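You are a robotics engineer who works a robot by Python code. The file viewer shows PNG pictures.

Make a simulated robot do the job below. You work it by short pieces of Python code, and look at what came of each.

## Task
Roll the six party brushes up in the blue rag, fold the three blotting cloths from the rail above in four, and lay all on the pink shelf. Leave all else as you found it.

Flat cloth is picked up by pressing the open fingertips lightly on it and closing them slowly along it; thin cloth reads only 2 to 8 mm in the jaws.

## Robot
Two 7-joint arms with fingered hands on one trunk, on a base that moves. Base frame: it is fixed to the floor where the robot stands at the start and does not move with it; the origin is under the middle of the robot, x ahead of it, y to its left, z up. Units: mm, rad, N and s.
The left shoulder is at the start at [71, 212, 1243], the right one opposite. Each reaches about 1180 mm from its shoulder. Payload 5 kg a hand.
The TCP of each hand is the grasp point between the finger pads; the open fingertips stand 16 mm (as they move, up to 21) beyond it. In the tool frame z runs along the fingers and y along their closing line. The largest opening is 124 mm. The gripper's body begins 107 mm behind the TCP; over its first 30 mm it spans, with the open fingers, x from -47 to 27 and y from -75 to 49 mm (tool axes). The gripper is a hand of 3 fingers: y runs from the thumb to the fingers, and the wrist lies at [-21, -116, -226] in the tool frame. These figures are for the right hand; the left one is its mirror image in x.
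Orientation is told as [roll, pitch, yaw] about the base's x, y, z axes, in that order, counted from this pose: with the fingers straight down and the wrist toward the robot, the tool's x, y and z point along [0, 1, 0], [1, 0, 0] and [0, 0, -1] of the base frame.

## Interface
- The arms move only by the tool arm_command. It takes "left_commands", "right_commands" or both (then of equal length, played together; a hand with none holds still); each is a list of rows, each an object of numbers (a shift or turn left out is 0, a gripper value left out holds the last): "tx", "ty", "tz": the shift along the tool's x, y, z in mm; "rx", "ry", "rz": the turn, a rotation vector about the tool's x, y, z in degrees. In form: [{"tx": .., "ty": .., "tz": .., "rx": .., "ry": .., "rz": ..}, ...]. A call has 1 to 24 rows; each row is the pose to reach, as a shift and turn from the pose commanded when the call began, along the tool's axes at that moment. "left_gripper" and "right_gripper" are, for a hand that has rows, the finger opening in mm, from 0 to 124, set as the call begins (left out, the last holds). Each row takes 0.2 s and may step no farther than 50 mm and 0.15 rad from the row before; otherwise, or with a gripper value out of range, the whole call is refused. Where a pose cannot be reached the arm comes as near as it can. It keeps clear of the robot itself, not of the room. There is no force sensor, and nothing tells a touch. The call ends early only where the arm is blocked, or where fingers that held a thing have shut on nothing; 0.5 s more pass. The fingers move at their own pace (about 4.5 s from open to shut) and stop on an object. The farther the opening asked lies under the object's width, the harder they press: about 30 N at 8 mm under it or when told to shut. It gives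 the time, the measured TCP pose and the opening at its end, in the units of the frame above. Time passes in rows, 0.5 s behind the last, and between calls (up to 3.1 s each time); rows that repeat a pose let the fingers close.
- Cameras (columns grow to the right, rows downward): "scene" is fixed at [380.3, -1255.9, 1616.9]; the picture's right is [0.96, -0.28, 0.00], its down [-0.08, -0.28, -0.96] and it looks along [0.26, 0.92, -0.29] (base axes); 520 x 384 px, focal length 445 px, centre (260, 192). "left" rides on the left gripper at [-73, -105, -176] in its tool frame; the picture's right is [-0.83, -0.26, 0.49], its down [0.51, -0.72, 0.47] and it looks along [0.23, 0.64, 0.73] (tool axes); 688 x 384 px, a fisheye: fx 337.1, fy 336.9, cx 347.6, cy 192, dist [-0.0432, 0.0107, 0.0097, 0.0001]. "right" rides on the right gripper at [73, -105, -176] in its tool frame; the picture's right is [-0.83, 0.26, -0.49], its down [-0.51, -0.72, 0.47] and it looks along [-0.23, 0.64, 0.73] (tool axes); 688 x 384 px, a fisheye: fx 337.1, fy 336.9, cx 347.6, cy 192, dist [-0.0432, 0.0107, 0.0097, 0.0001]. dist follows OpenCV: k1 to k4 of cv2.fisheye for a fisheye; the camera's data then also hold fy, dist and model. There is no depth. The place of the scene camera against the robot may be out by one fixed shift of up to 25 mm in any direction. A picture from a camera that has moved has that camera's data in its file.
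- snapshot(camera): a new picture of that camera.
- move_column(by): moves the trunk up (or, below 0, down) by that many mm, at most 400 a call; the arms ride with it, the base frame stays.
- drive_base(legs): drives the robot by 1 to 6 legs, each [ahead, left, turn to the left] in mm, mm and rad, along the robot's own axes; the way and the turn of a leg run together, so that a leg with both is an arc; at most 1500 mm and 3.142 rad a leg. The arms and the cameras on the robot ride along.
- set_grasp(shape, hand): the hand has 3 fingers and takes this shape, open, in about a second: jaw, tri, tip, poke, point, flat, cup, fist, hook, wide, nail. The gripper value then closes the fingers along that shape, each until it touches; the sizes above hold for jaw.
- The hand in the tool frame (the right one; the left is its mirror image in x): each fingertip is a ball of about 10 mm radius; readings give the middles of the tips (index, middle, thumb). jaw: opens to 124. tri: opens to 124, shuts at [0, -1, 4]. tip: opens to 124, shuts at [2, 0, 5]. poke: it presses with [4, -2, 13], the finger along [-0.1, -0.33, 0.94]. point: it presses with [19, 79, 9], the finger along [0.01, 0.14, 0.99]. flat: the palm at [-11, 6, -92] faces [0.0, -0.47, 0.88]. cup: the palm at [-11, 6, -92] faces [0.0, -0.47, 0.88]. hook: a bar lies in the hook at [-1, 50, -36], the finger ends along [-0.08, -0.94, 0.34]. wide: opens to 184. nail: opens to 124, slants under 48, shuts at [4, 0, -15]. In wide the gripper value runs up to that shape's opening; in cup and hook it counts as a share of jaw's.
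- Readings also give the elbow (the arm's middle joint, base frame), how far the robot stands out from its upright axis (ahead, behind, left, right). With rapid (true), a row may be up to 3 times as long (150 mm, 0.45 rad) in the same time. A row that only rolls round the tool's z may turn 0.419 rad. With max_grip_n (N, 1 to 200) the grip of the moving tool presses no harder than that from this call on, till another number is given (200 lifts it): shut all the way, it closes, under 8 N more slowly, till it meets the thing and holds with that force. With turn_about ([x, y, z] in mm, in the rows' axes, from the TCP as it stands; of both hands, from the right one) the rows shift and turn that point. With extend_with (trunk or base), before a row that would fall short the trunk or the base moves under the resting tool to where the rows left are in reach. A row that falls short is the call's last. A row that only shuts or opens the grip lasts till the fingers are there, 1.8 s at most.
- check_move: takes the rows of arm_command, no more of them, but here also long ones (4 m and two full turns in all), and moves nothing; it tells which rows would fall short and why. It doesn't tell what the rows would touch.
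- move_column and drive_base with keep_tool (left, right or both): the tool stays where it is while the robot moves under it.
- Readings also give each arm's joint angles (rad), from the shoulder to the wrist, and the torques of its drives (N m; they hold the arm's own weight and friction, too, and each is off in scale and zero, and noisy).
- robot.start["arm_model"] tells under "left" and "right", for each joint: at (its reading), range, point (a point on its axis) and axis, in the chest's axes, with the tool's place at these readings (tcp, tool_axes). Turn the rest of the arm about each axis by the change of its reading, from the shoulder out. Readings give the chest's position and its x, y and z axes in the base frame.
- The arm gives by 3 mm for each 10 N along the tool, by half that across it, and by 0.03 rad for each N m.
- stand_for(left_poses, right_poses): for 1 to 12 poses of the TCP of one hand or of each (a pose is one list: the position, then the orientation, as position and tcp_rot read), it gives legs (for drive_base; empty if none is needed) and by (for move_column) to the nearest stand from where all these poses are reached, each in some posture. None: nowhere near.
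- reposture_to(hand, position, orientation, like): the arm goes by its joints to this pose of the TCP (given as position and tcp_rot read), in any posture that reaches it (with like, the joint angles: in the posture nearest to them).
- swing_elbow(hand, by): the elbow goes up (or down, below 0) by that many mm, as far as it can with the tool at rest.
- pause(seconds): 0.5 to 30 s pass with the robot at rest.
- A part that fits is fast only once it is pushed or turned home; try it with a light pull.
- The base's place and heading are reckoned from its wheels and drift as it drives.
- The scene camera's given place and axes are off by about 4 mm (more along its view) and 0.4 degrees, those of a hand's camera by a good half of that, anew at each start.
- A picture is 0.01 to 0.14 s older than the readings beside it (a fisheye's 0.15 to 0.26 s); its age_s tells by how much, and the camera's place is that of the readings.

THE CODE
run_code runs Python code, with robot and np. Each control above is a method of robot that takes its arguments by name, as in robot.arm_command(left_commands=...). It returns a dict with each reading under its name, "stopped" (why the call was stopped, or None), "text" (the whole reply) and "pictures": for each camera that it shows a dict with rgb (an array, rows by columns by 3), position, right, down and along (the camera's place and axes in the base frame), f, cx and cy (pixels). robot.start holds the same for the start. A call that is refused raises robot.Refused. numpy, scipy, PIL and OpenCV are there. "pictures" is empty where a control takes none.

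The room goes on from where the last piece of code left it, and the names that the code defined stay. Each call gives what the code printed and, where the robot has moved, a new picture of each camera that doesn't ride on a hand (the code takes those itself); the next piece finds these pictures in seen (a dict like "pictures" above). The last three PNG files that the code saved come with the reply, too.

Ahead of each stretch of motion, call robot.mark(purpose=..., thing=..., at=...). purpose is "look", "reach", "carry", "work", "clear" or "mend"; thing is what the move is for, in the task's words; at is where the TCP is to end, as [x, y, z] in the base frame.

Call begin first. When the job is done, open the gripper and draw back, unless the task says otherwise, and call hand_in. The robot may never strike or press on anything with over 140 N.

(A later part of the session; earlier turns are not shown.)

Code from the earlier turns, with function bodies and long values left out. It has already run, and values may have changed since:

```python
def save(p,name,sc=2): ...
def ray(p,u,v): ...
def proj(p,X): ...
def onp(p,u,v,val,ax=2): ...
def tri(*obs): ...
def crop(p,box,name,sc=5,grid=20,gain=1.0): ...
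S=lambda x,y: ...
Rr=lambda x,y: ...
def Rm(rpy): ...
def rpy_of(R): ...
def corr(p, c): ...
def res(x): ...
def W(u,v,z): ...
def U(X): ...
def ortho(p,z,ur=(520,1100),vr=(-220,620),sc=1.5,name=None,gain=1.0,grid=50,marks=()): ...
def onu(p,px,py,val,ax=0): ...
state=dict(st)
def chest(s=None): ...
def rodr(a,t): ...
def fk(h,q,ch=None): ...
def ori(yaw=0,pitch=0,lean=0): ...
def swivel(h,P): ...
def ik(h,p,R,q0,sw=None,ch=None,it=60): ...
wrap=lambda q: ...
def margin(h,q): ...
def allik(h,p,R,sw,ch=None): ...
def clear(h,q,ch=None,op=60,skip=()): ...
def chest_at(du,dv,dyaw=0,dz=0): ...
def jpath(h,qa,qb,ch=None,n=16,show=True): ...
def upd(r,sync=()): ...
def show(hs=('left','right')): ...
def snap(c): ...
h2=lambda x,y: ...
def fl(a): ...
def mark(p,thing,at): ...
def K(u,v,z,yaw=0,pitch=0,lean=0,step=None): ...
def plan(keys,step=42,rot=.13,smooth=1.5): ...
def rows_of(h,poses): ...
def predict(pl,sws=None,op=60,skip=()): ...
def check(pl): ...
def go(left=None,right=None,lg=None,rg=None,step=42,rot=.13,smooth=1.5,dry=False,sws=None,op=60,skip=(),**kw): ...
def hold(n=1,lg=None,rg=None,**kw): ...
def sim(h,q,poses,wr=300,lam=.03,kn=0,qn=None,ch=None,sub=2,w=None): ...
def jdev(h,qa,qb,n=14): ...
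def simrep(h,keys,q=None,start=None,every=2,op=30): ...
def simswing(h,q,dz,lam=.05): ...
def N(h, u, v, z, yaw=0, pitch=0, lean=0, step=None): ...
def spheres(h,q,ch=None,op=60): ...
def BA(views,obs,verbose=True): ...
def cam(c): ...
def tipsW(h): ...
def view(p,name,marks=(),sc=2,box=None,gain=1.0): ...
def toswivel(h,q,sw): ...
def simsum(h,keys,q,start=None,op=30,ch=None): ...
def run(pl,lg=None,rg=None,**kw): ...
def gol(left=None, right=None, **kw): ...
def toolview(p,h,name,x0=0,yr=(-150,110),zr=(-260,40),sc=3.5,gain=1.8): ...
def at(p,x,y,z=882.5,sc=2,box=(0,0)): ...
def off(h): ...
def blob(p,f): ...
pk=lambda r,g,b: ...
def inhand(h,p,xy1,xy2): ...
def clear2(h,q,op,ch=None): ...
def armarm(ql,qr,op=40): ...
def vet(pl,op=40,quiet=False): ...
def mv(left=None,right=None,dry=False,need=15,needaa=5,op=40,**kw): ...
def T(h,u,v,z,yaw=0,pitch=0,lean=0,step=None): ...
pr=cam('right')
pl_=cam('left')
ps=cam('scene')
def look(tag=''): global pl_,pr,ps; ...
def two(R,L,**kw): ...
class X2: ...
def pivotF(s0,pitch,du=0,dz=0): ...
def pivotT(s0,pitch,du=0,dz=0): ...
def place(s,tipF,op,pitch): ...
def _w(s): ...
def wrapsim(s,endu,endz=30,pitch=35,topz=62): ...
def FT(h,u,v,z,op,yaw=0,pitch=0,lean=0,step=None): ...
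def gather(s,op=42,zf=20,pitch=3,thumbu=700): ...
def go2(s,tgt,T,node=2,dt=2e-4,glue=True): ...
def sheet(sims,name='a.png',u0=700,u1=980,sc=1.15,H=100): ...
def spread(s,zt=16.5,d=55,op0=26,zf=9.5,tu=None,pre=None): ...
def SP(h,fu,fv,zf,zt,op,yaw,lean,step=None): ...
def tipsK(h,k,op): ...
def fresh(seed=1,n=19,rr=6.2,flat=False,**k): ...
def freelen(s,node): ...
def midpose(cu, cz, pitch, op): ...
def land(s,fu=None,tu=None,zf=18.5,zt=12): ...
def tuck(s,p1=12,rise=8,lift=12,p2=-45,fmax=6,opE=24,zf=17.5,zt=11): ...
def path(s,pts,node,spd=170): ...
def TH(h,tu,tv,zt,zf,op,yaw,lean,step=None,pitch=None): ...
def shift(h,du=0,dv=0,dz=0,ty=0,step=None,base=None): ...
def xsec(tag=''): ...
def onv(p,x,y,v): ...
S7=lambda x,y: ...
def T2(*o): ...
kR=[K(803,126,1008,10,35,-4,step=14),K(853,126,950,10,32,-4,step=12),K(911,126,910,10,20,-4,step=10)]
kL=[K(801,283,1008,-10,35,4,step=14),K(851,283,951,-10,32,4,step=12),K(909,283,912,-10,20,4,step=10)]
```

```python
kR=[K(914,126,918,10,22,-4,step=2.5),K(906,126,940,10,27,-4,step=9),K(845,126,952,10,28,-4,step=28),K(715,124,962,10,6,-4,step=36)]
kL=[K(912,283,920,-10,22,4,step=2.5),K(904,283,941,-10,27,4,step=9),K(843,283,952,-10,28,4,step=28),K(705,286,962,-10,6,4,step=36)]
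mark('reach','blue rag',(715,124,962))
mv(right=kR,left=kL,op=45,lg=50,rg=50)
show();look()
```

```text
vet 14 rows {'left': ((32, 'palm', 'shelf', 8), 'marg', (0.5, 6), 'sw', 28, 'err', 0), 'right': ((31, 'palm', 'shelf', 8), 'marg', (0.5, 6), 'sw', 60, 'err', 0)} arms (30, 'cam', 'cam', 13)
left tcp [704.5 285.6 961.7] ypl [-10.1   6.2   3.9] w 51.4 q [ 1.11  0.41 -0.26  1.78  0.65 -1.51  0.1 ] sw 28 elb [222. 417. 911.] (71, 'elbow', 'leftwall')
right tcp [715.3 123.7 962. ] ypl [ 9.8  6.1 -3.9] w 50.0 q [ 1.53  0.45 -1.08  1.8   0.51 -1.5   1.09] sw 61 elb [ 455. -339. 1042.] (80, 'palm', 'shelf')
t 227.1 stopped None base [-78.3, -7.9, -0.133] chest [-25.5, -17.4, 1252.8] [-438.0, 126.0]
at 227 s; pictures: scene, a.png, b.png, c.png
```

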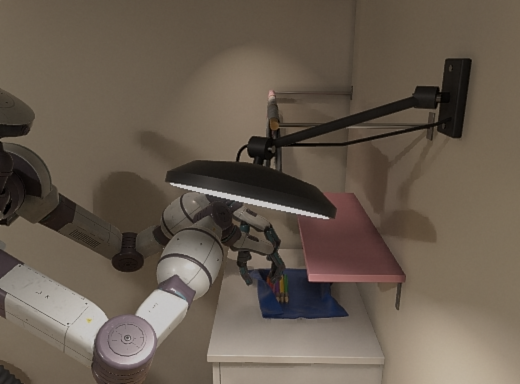

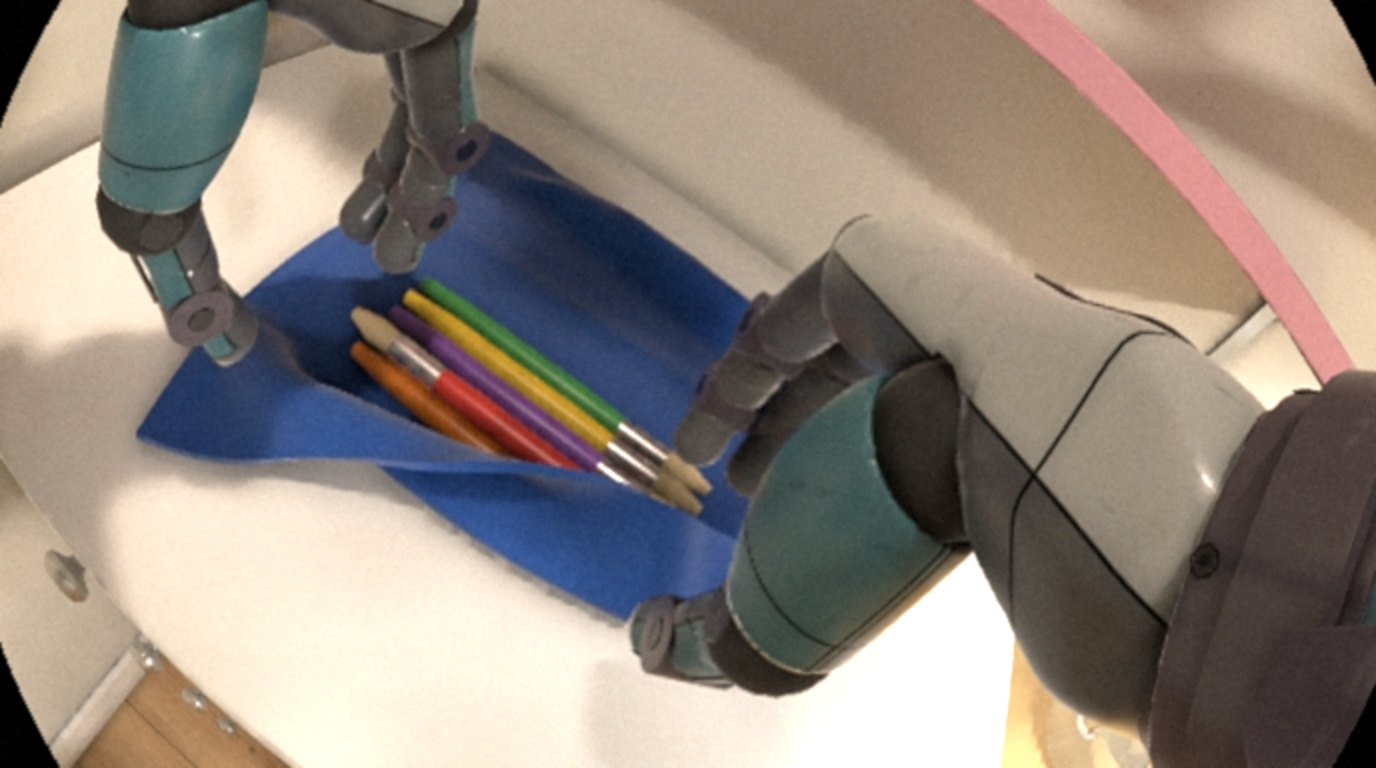

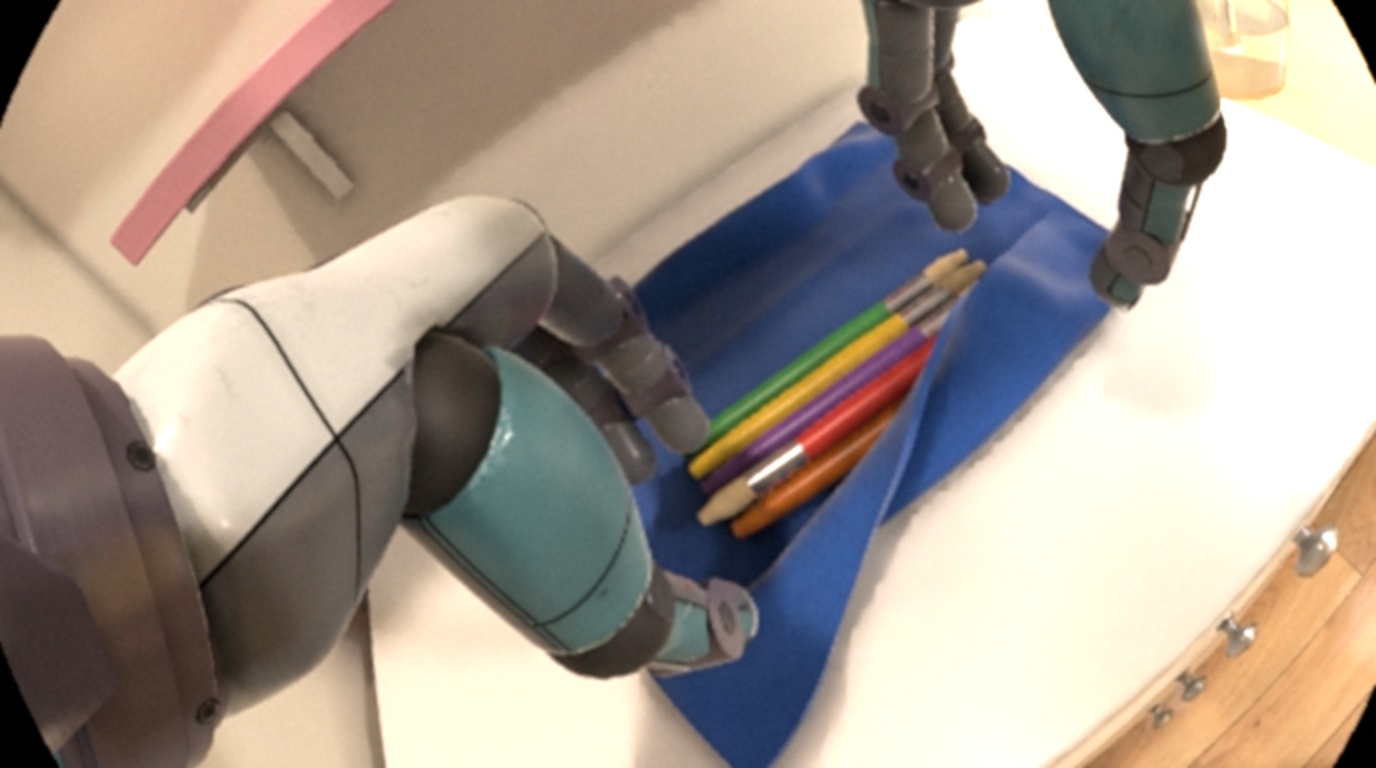

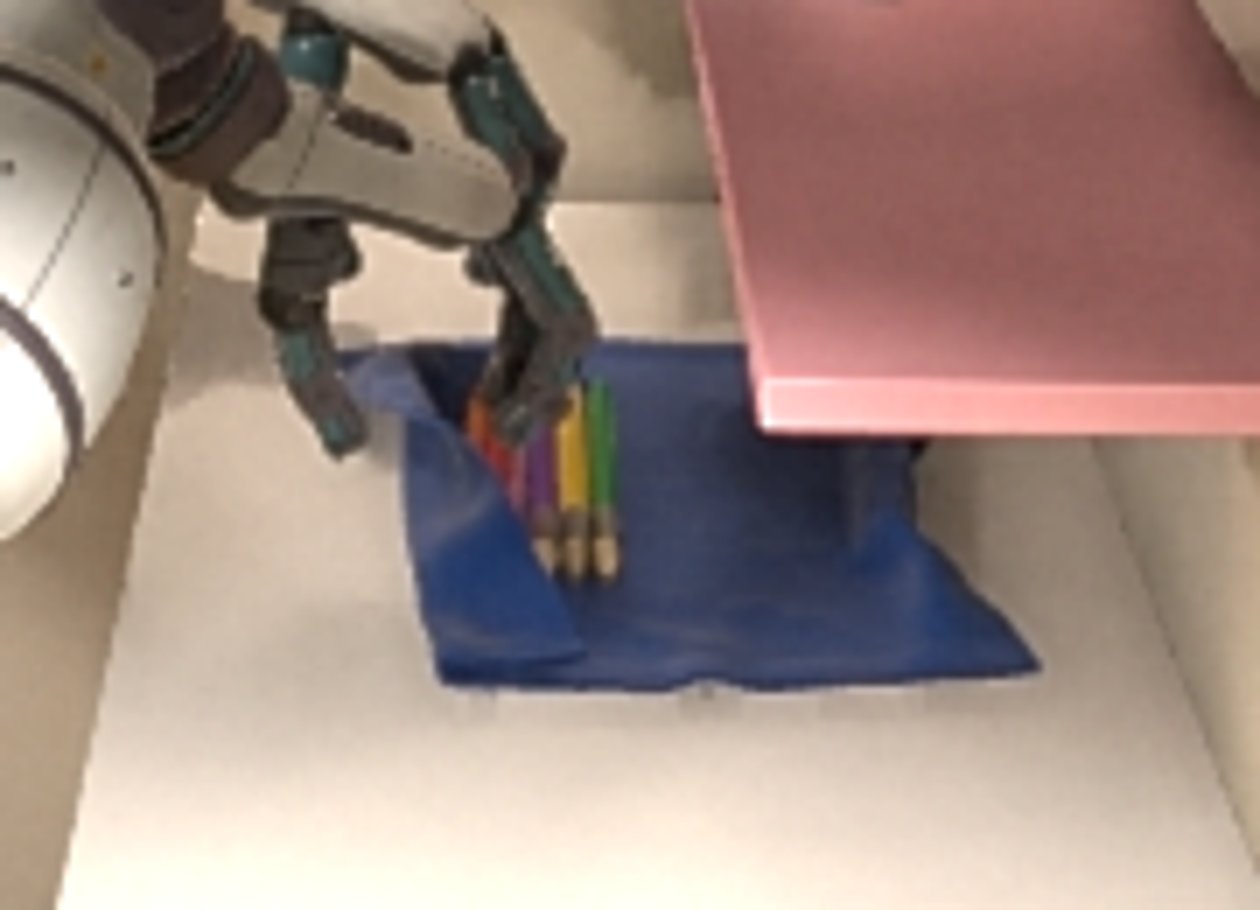

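```python
def curve3(pa,A,pb,Bp,n=200):
    Bp=np.array(Bp,float);t=np.linspace(0,len(Bp)-1,n);Bd=np.c_[np.interp(t,range(len(Bp)),Bp[:,0]),np.interp(t,range(len(Bp)),Bp[:,1])]
    out=[]
    for a in A:
        r=[tri((pa,*h2(*a)),(pb,*h2(*b))) for b in Bd];r=[(sum(e),i,X) for i,(X,e) in enumerate(r) if 870<X[2]<1700]
        if r: e,i,X=min(r,key=lambda z:z[0]);out.append(U(X));print(a,U(X).round(0),round(e,1))
    return np.array(out)
ER=[(137,435),(200,459),(290,460),(380,464),(450,463),(520,464),(580,470),(640,495),(700,522)]
EL=[(775,768),(815,700),(850,600),(882,520),(905,465),(922,400),(945,335),(975,285),(1010,245),(1052,212)]
E=curve3(pr,ER,pl_,EL)
for nm,a,b in [('green',(425,283),(686,458)),('yellow',(408,296),(693,471)),('red',(355,312),(702,519)),('orange',(355,347),(737,531)),('greentip',(708,490),(965,254))]:
    print(nm,T2((pr,*h2(*a)),(pl_,*h2(*b))))
ortho(pr,881,ur=(590,1000),vr=(0,400),sc=2.4,name='a.png',gain=1.5);ortho(pl_,881,ur=(590,1000),vr=(0,400),sc=2.4,name='b.png',gain=1.5)
print(at(ps,1040,668,880,7,(200,220)),at(ps,585,652,886,7,(200,220)),at(ps,440,672,886,7,(200,220)))
```

```text
(137, 435) [635. 313. 900.] 0.4
(200, 459) [655. 300. 874.] 1.2
(290, 460) [679. 265. 885.] 0.2
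(380, 464) [697. 231. 901.] 0.0
(450, 463) [706. 206. 920.] 0.2
(520, 464) [718. 185. 930.] 0.2
(580, 470) [720. 166. 947.] 0.0
(640, 495) [758. 139. 903.] 0.0
(700, 522) [739. 118. 936.] 0.0
green (array([805., 291., 877.]), [0.6, 0.6])
yellow (array([790., 290., 880.]), [0.8, 0.8])
red (array([753., 295., 892.]), [0.6, 0.6])
orange (array([745., 286., 882.]), [0.3, 0.3])
greentip (array([799., 110., 884.]), [0.0, 0.0])
[972.7  56.8 880. ] [783.8  56.2 886. ] [723.7  40.3 886. ]
at 227 s; pictures: a.png, b.png
```

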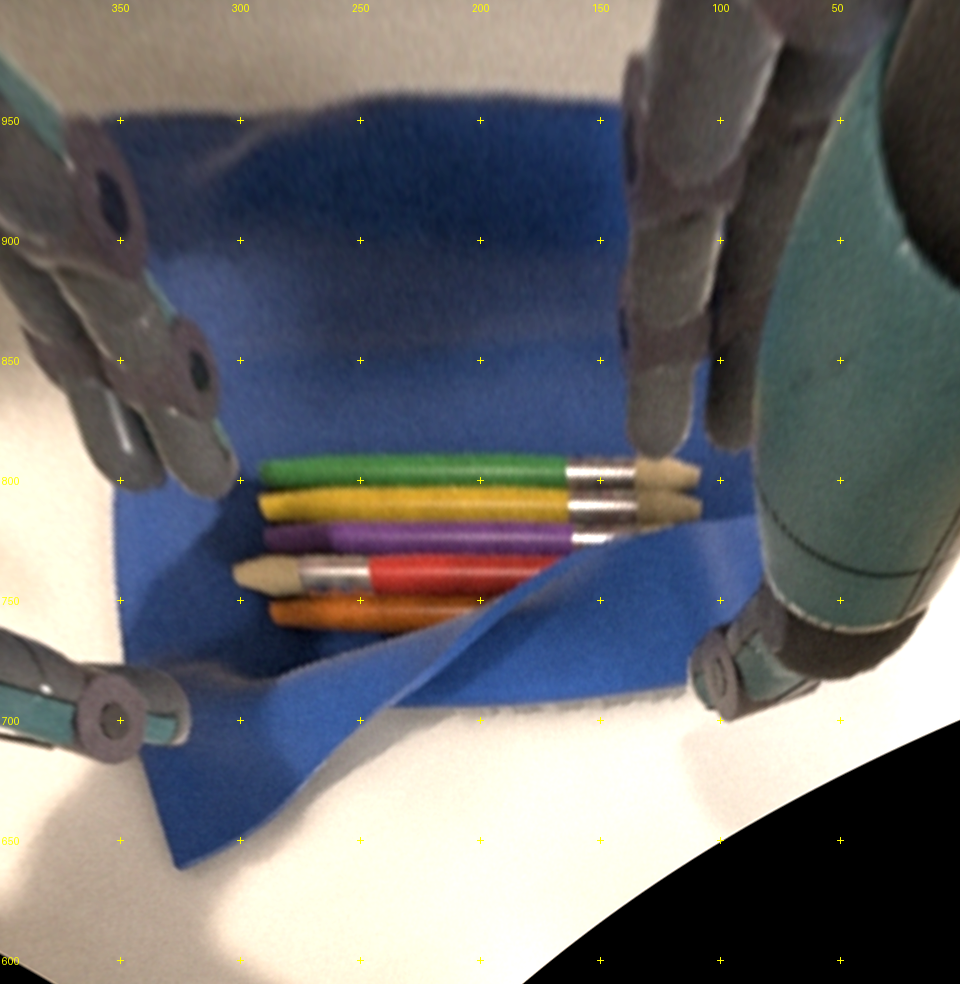

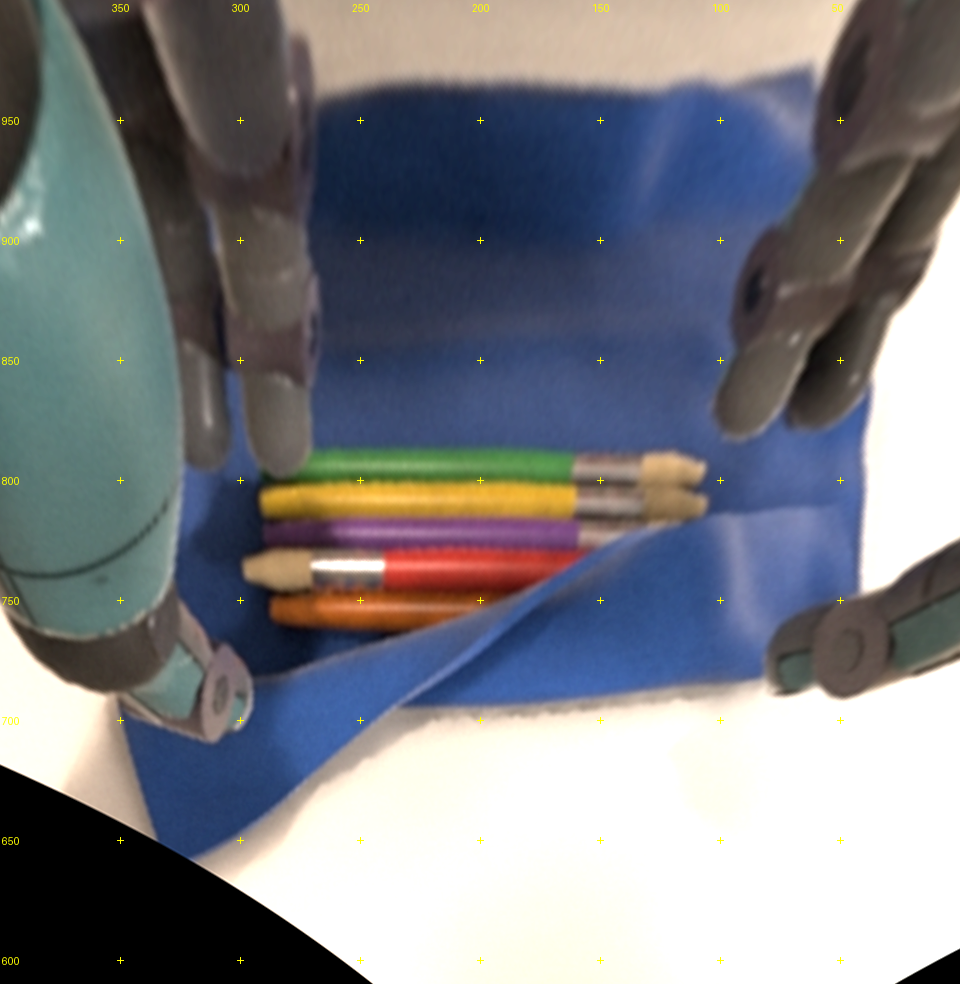

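```python
cand=[(697,231,901),(706,206,920),(718,185,927),(735,165,920),(755,140,908),(679,265,885)]
view(pr,'a.png',cand,sc=5,box=(60,160,340,320),gain=1.8);view(pl_,'b.png',cand,sc=5,box=(360,130,560,384),gain=1.8);view(ps,'c.png',cand,sc=16,box=(240,262,305,322),gain=2.2)
```

```text
at 227 s; pictures: a.png, b.png, c.png
```

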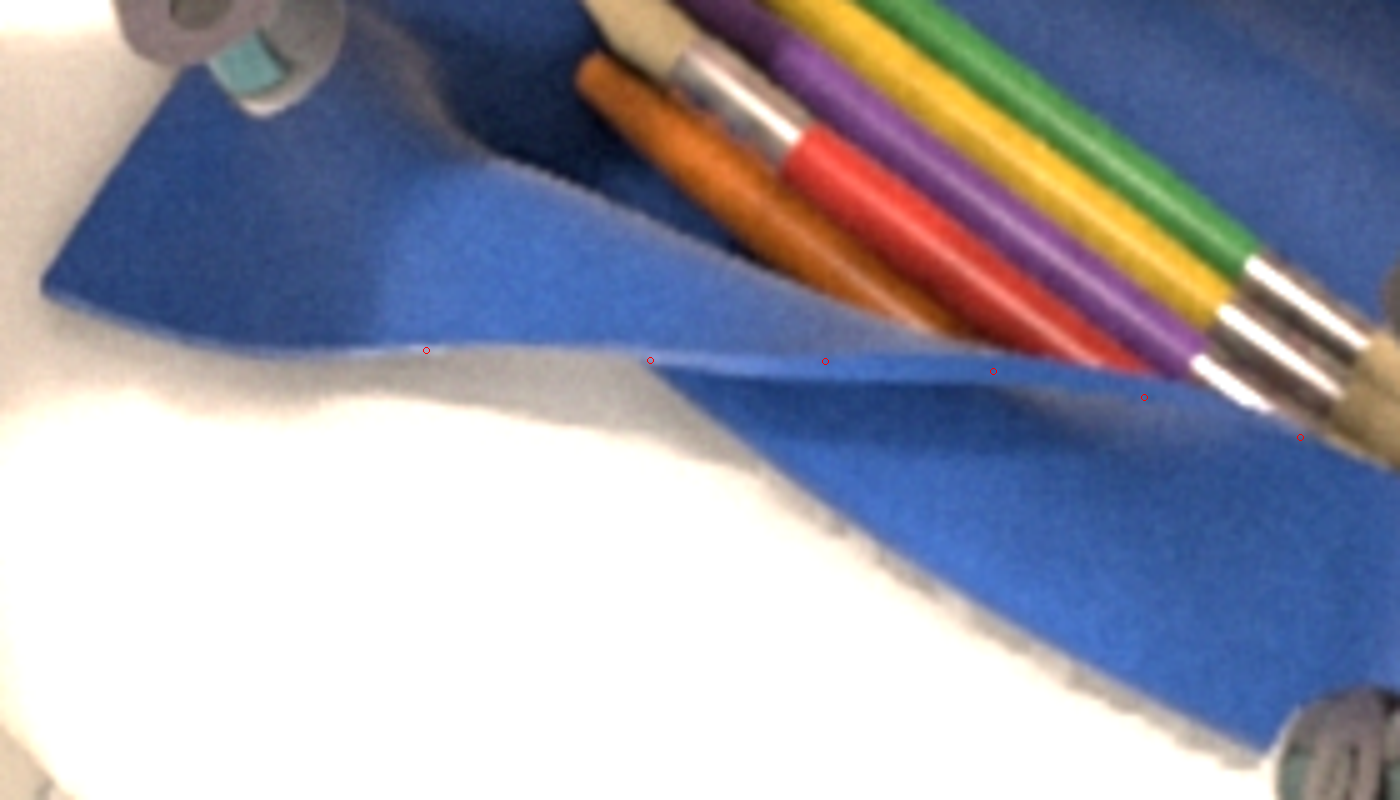

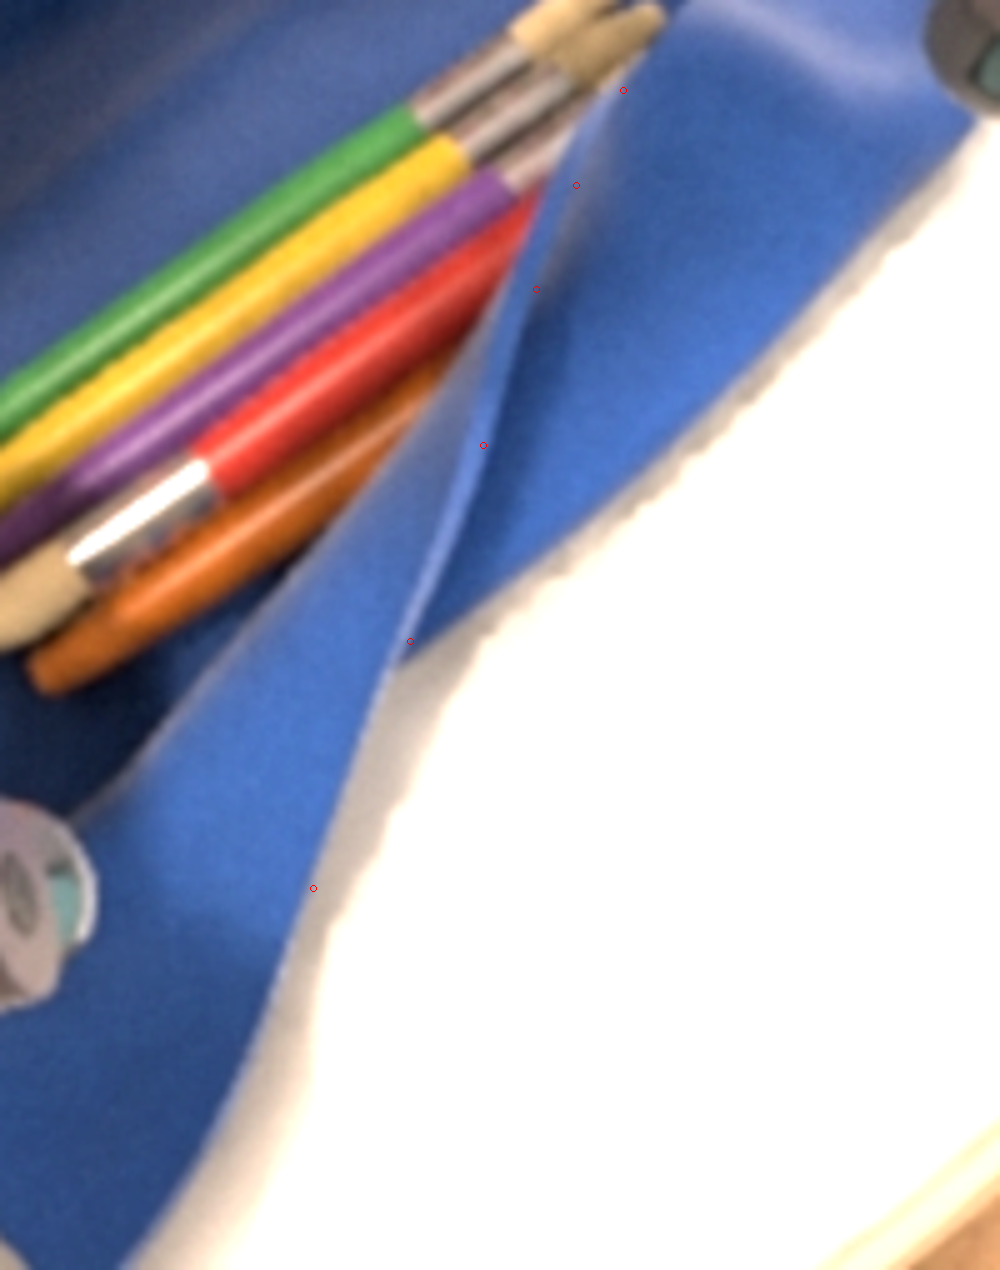

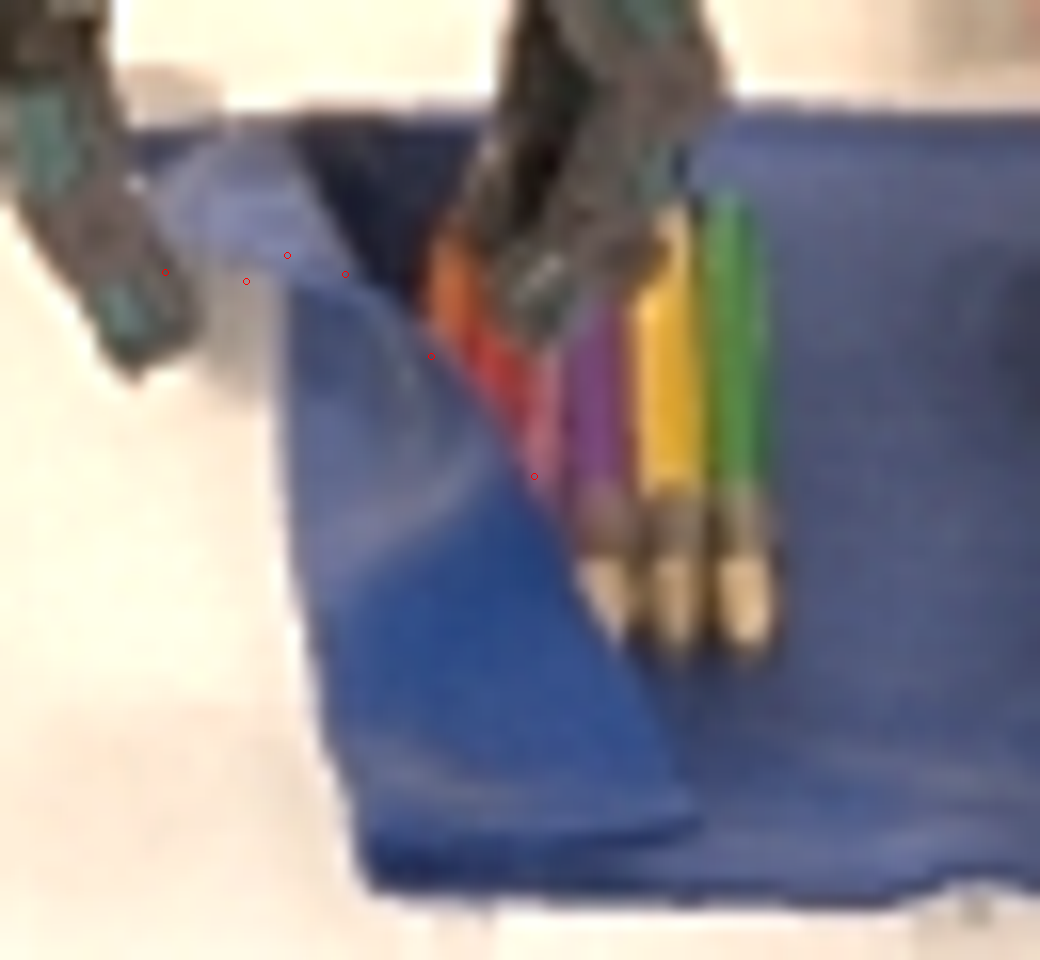

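```python
kR=[K(718,188,952,22,5,-6,step=20),K(718,189,919,22,5,-6,step=10)]
kL=[K(698,308,962,-10,6,9,step=20),K(698,310,958,-10,6,9,step=10)]
print(tipsK('right',kR[-1],30))
mark('reach','blue rag',(718,189,919))
mv(right=kR,left=kL,op=40,rg=30,lg=40)
show();look()
```

```text
[[737.4 206.6 916.8]
 [746.9 184.1 914.2]
 [694.8 180.  913.7]]
 vet 9 rows {'left': ((63, 'elbow', 'leftwall', 4), 'marg', (0.5, 6), 'sw', 27, 'err', 0), 'right': ((78, 'palm', 'shelf', 3), 'marg', (0.52, 6), 'sw', 60, 'err', 0)} arms (31, 'cam', 'cam', 0)
 off right [0.1 0.1 2.2]
left tcp [697.3 309.5 958.3] ypl [-10.1   6.1   8.9] w 41.2 q [ 1.09  0.43 -0.2   1.75  0.75 -1.5   0.07] sw 27 elb [211. 425. 909.] (63, 'elbow', 'leftwall')
right tcp [718.1 189.1 921.2] ypl [21.8  5.2 -5.9] w 32.0 q [ 1.51  0.37 -1.1   1.67  0.58 -1.3   0.92] sw 60 elb [ 455. -304. 1027.] (84, 'thumb', 'table')
t 229.3 stopped None base [-78.3, -7.9, -0.133] chest [-26.4, -17.5, 1253.2] [-438.0, 126.0]
at 229 s; pictures: scene, a.png, b.png, c.png
```

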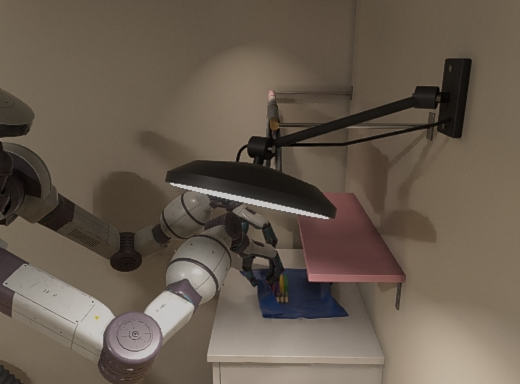

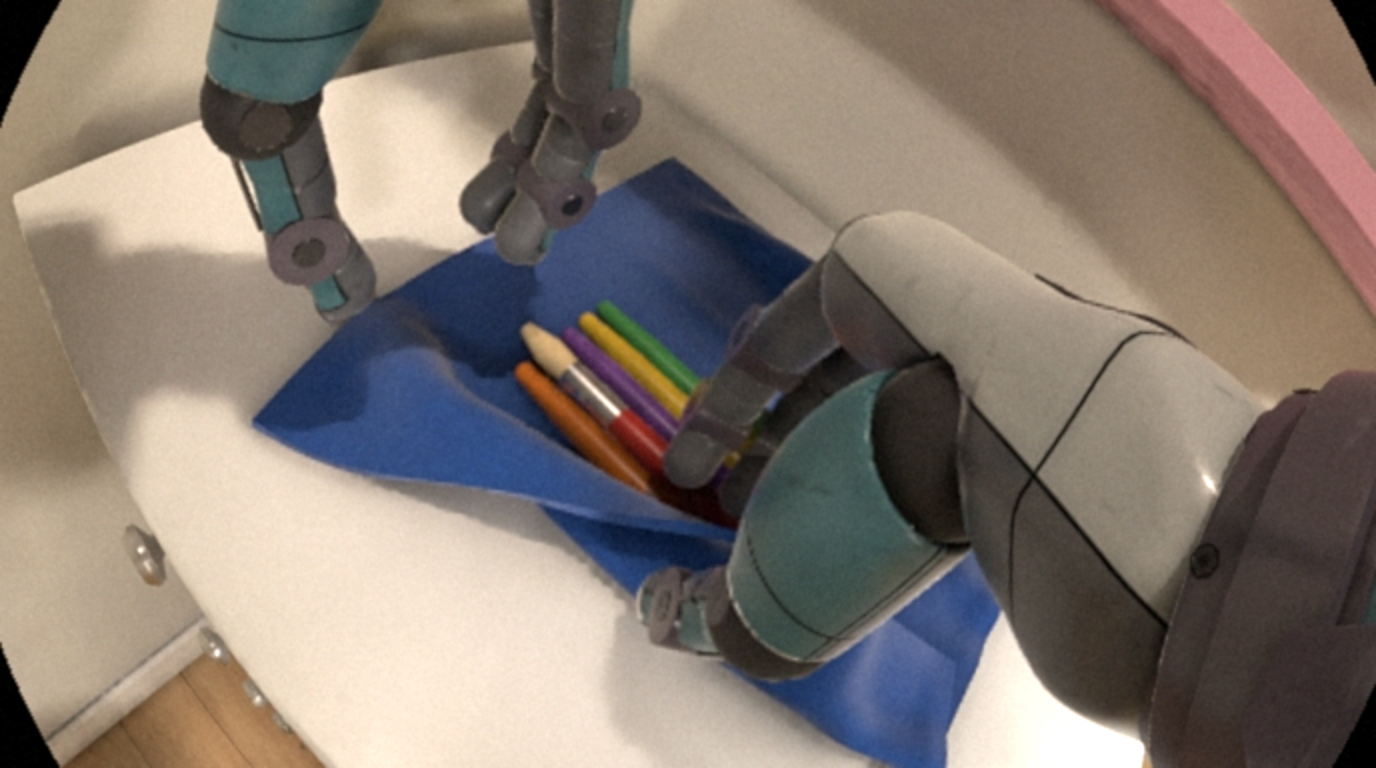

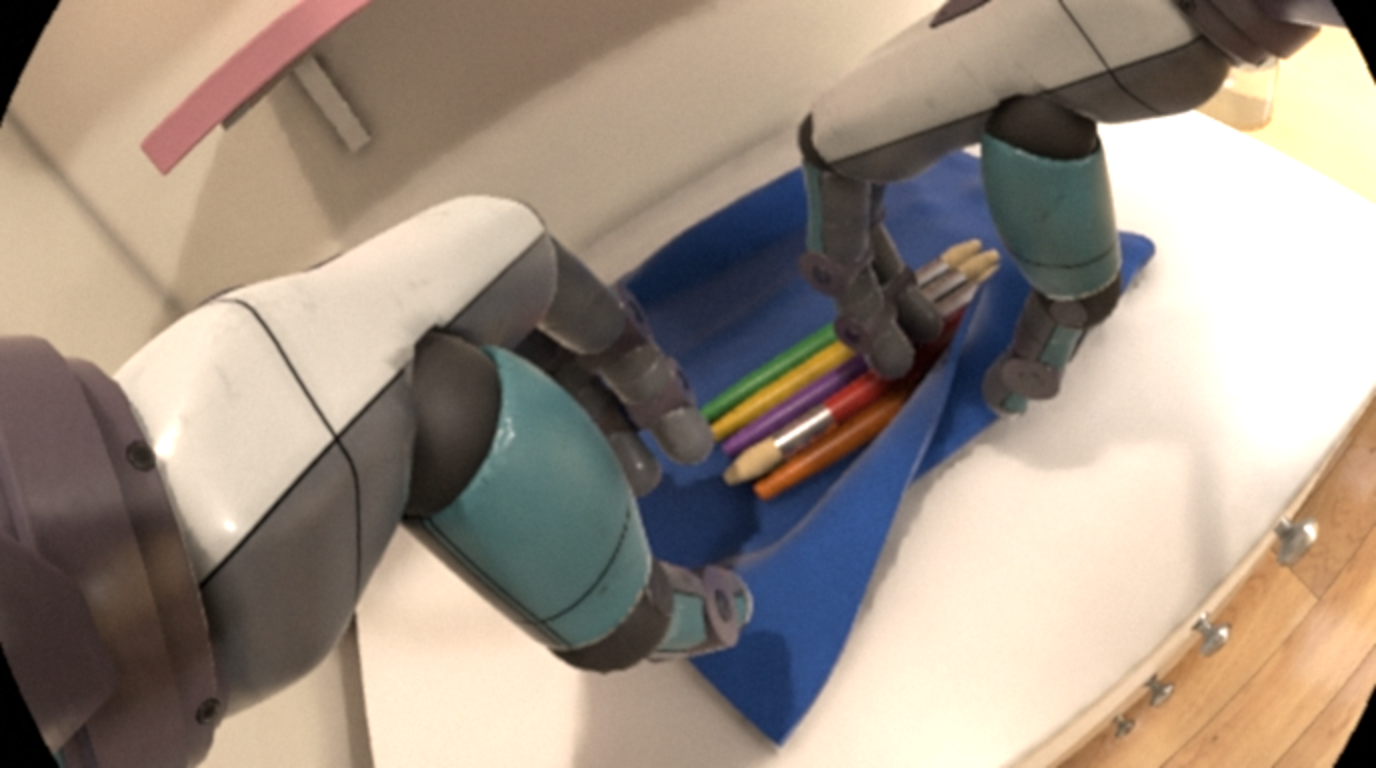

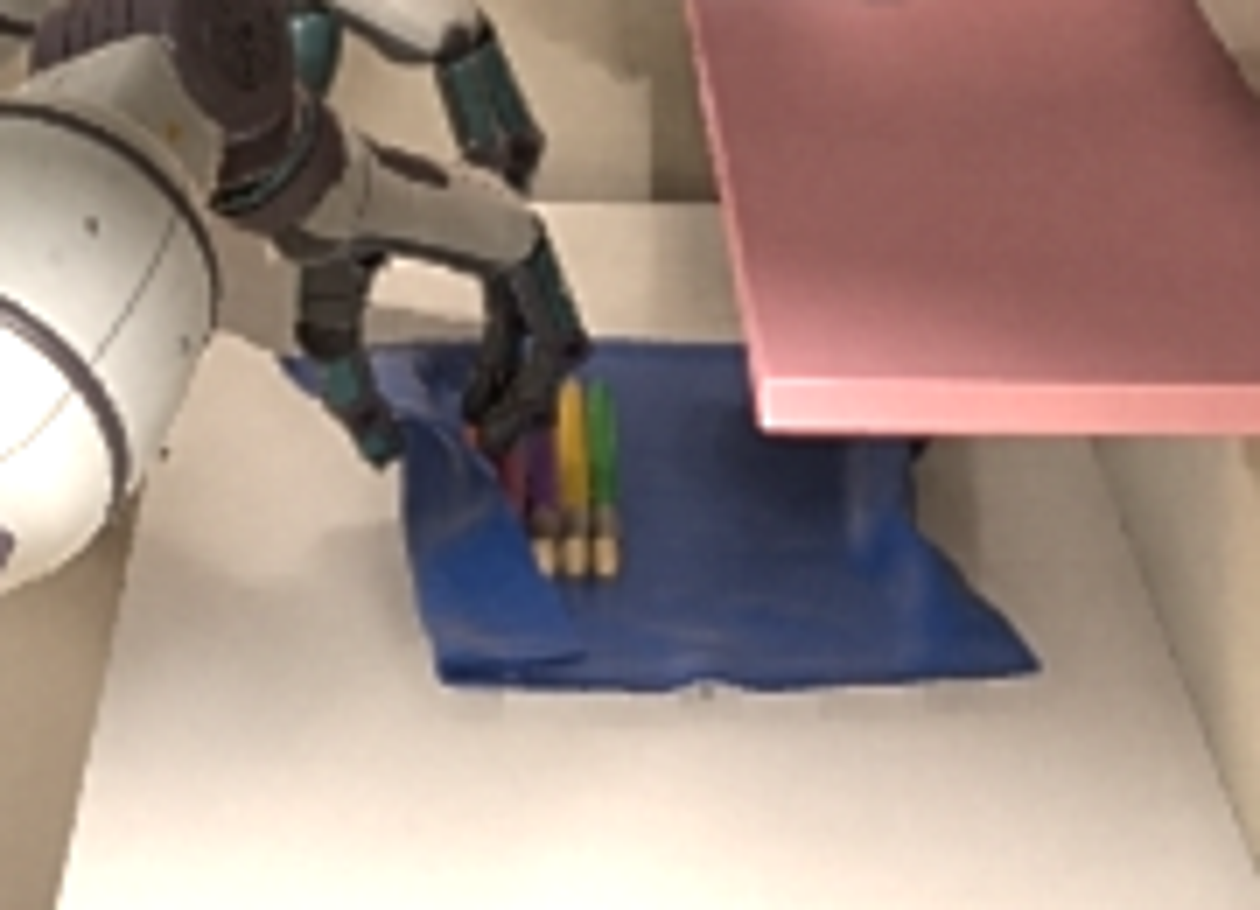

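```python
pl=plan({'right':[K(716,189,921,22,5,-6,step=1.5),K(715,189,915,22,5,-6,step=2)]},smooth=.5)
pl['right']+=[pl['right'][-1]]*3
run(pl,rg=0,max_grip_n=20);print(state['right_fingertips'])
mark('work','blue rag',(735,192,945))
mv(right=[K(733,192,945,14,0,-8,step=10)],op=20)
show();print(state['right_fingertips']);look()
```

```text
[[13.1, 1.5, 5.5], [-16.1, 2.5, 4.9], [0.6, -11.1, 4.0]]
 vet 6 rows {'right': ((64, 'palm', 'shelf', 5), 'marg', (0.59, 6), 'sw', 58, 'err', 0)} arms (34, 'cam', 'cam', 3)
left tcp [697.8 309.5 958.1] ypl [-10.1   6.1   8.9] w 41.2 q [ 1.09  0.43 -0.2   1.75  0.75 -1.5   0.07] sw 27 elb [211. 425. 909.] (63, 'elbow', 'leftwall')
right tcp [733.5 192.1 945.1] ypl [13.9 -0.1 -8.1] w 0.0 q [ 1.56  0.32 -1.06  1.59  0.63 -1.42  1.01] sw 58 elb [ 467. -279. 1044.] (63, 'palm', 'shelf')
t 234.8 stopped None base [-78.3, -7.9, -0.133] chest [-25.6, -17.6, 1252.5] [-438.0, 126.0]
[[13.1, 1.5, 5.5], [-16.1, 2.5, 4.9], [0.6, -11.1, 4.0]]
at 235 s; pictures: scene, a.png, b.png, c.png
```

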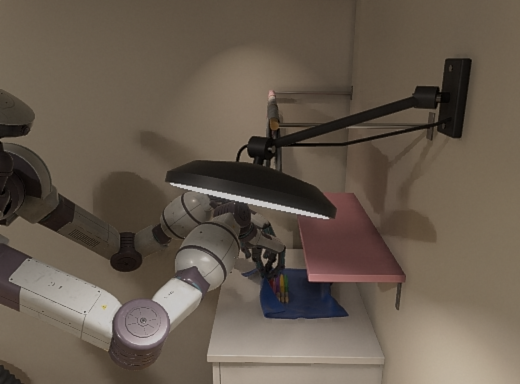

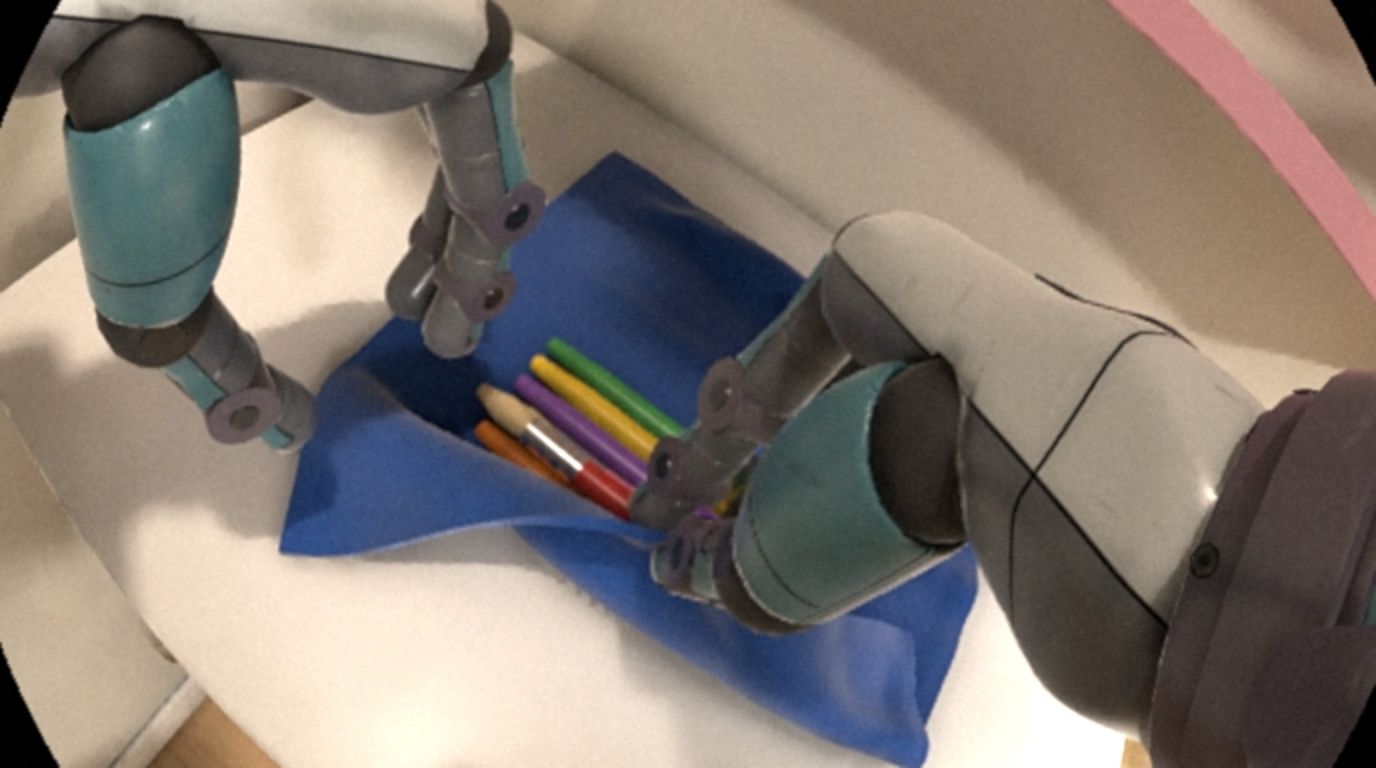

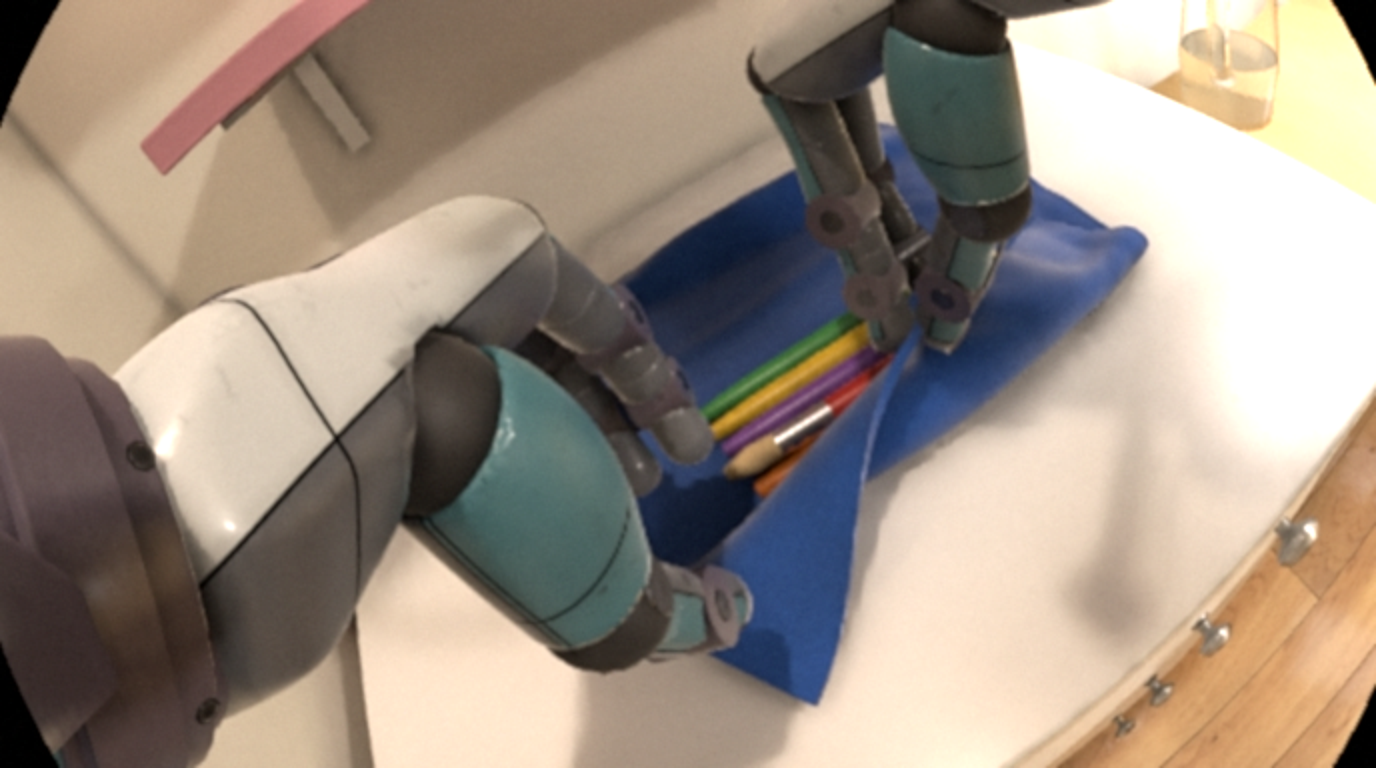

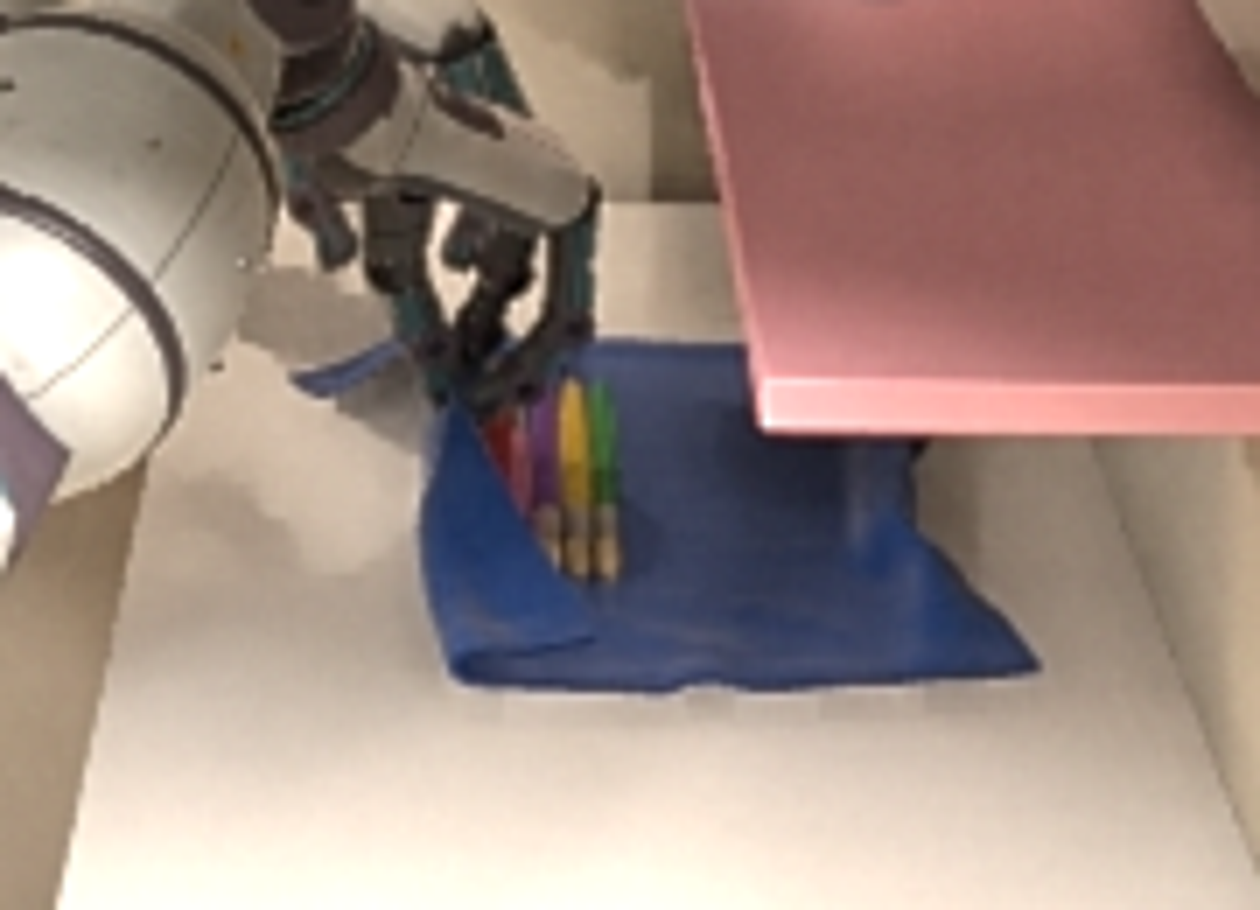

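```python
mv(right=[K(778,194,948,12,-4,-8,step=11)],op=20)
show();print(state['right_fingertips']);look()
```

```text
vet 6 rows {'right': ((33, 'palm', 'shelf', 5), 'marg', (0.59, 6), 'sw', 57, 'err', 0)} arms (36, 'cam', 'cam', 0)
left tcp [697.6 309.6 958.3] ypl [-10.1   6.1   8.9] w 41.2 q [ 1.09  0.43 -0.2   1.75  0.75 -1.5   0.07] sw 27 elb [211. 425. 909.] (63, 'elbow', 'leftwall')
right tcp [778.  193.9 948.4] ypl [11.8 -3.9 -8.1] w 0.0 q [ 1.6   0.26 -1.03  1.41  0.69 -1.41  0.94] sw 57 elb [ 477. -249. 1061.] (33, 'palm', 'shelf')
t 236.5 stopped None base [-78.3, -7.9, -0.133] chest [-25.8, -17.5, 1252.5] [-438.0, 126.0]
[[13.1, 1.5, 5.5], [-16.1, 2.5, 4.9], [0.6, -11.1, 4.0]]
at 237 s; pictures: scene, a.png, b.png, c.png
```

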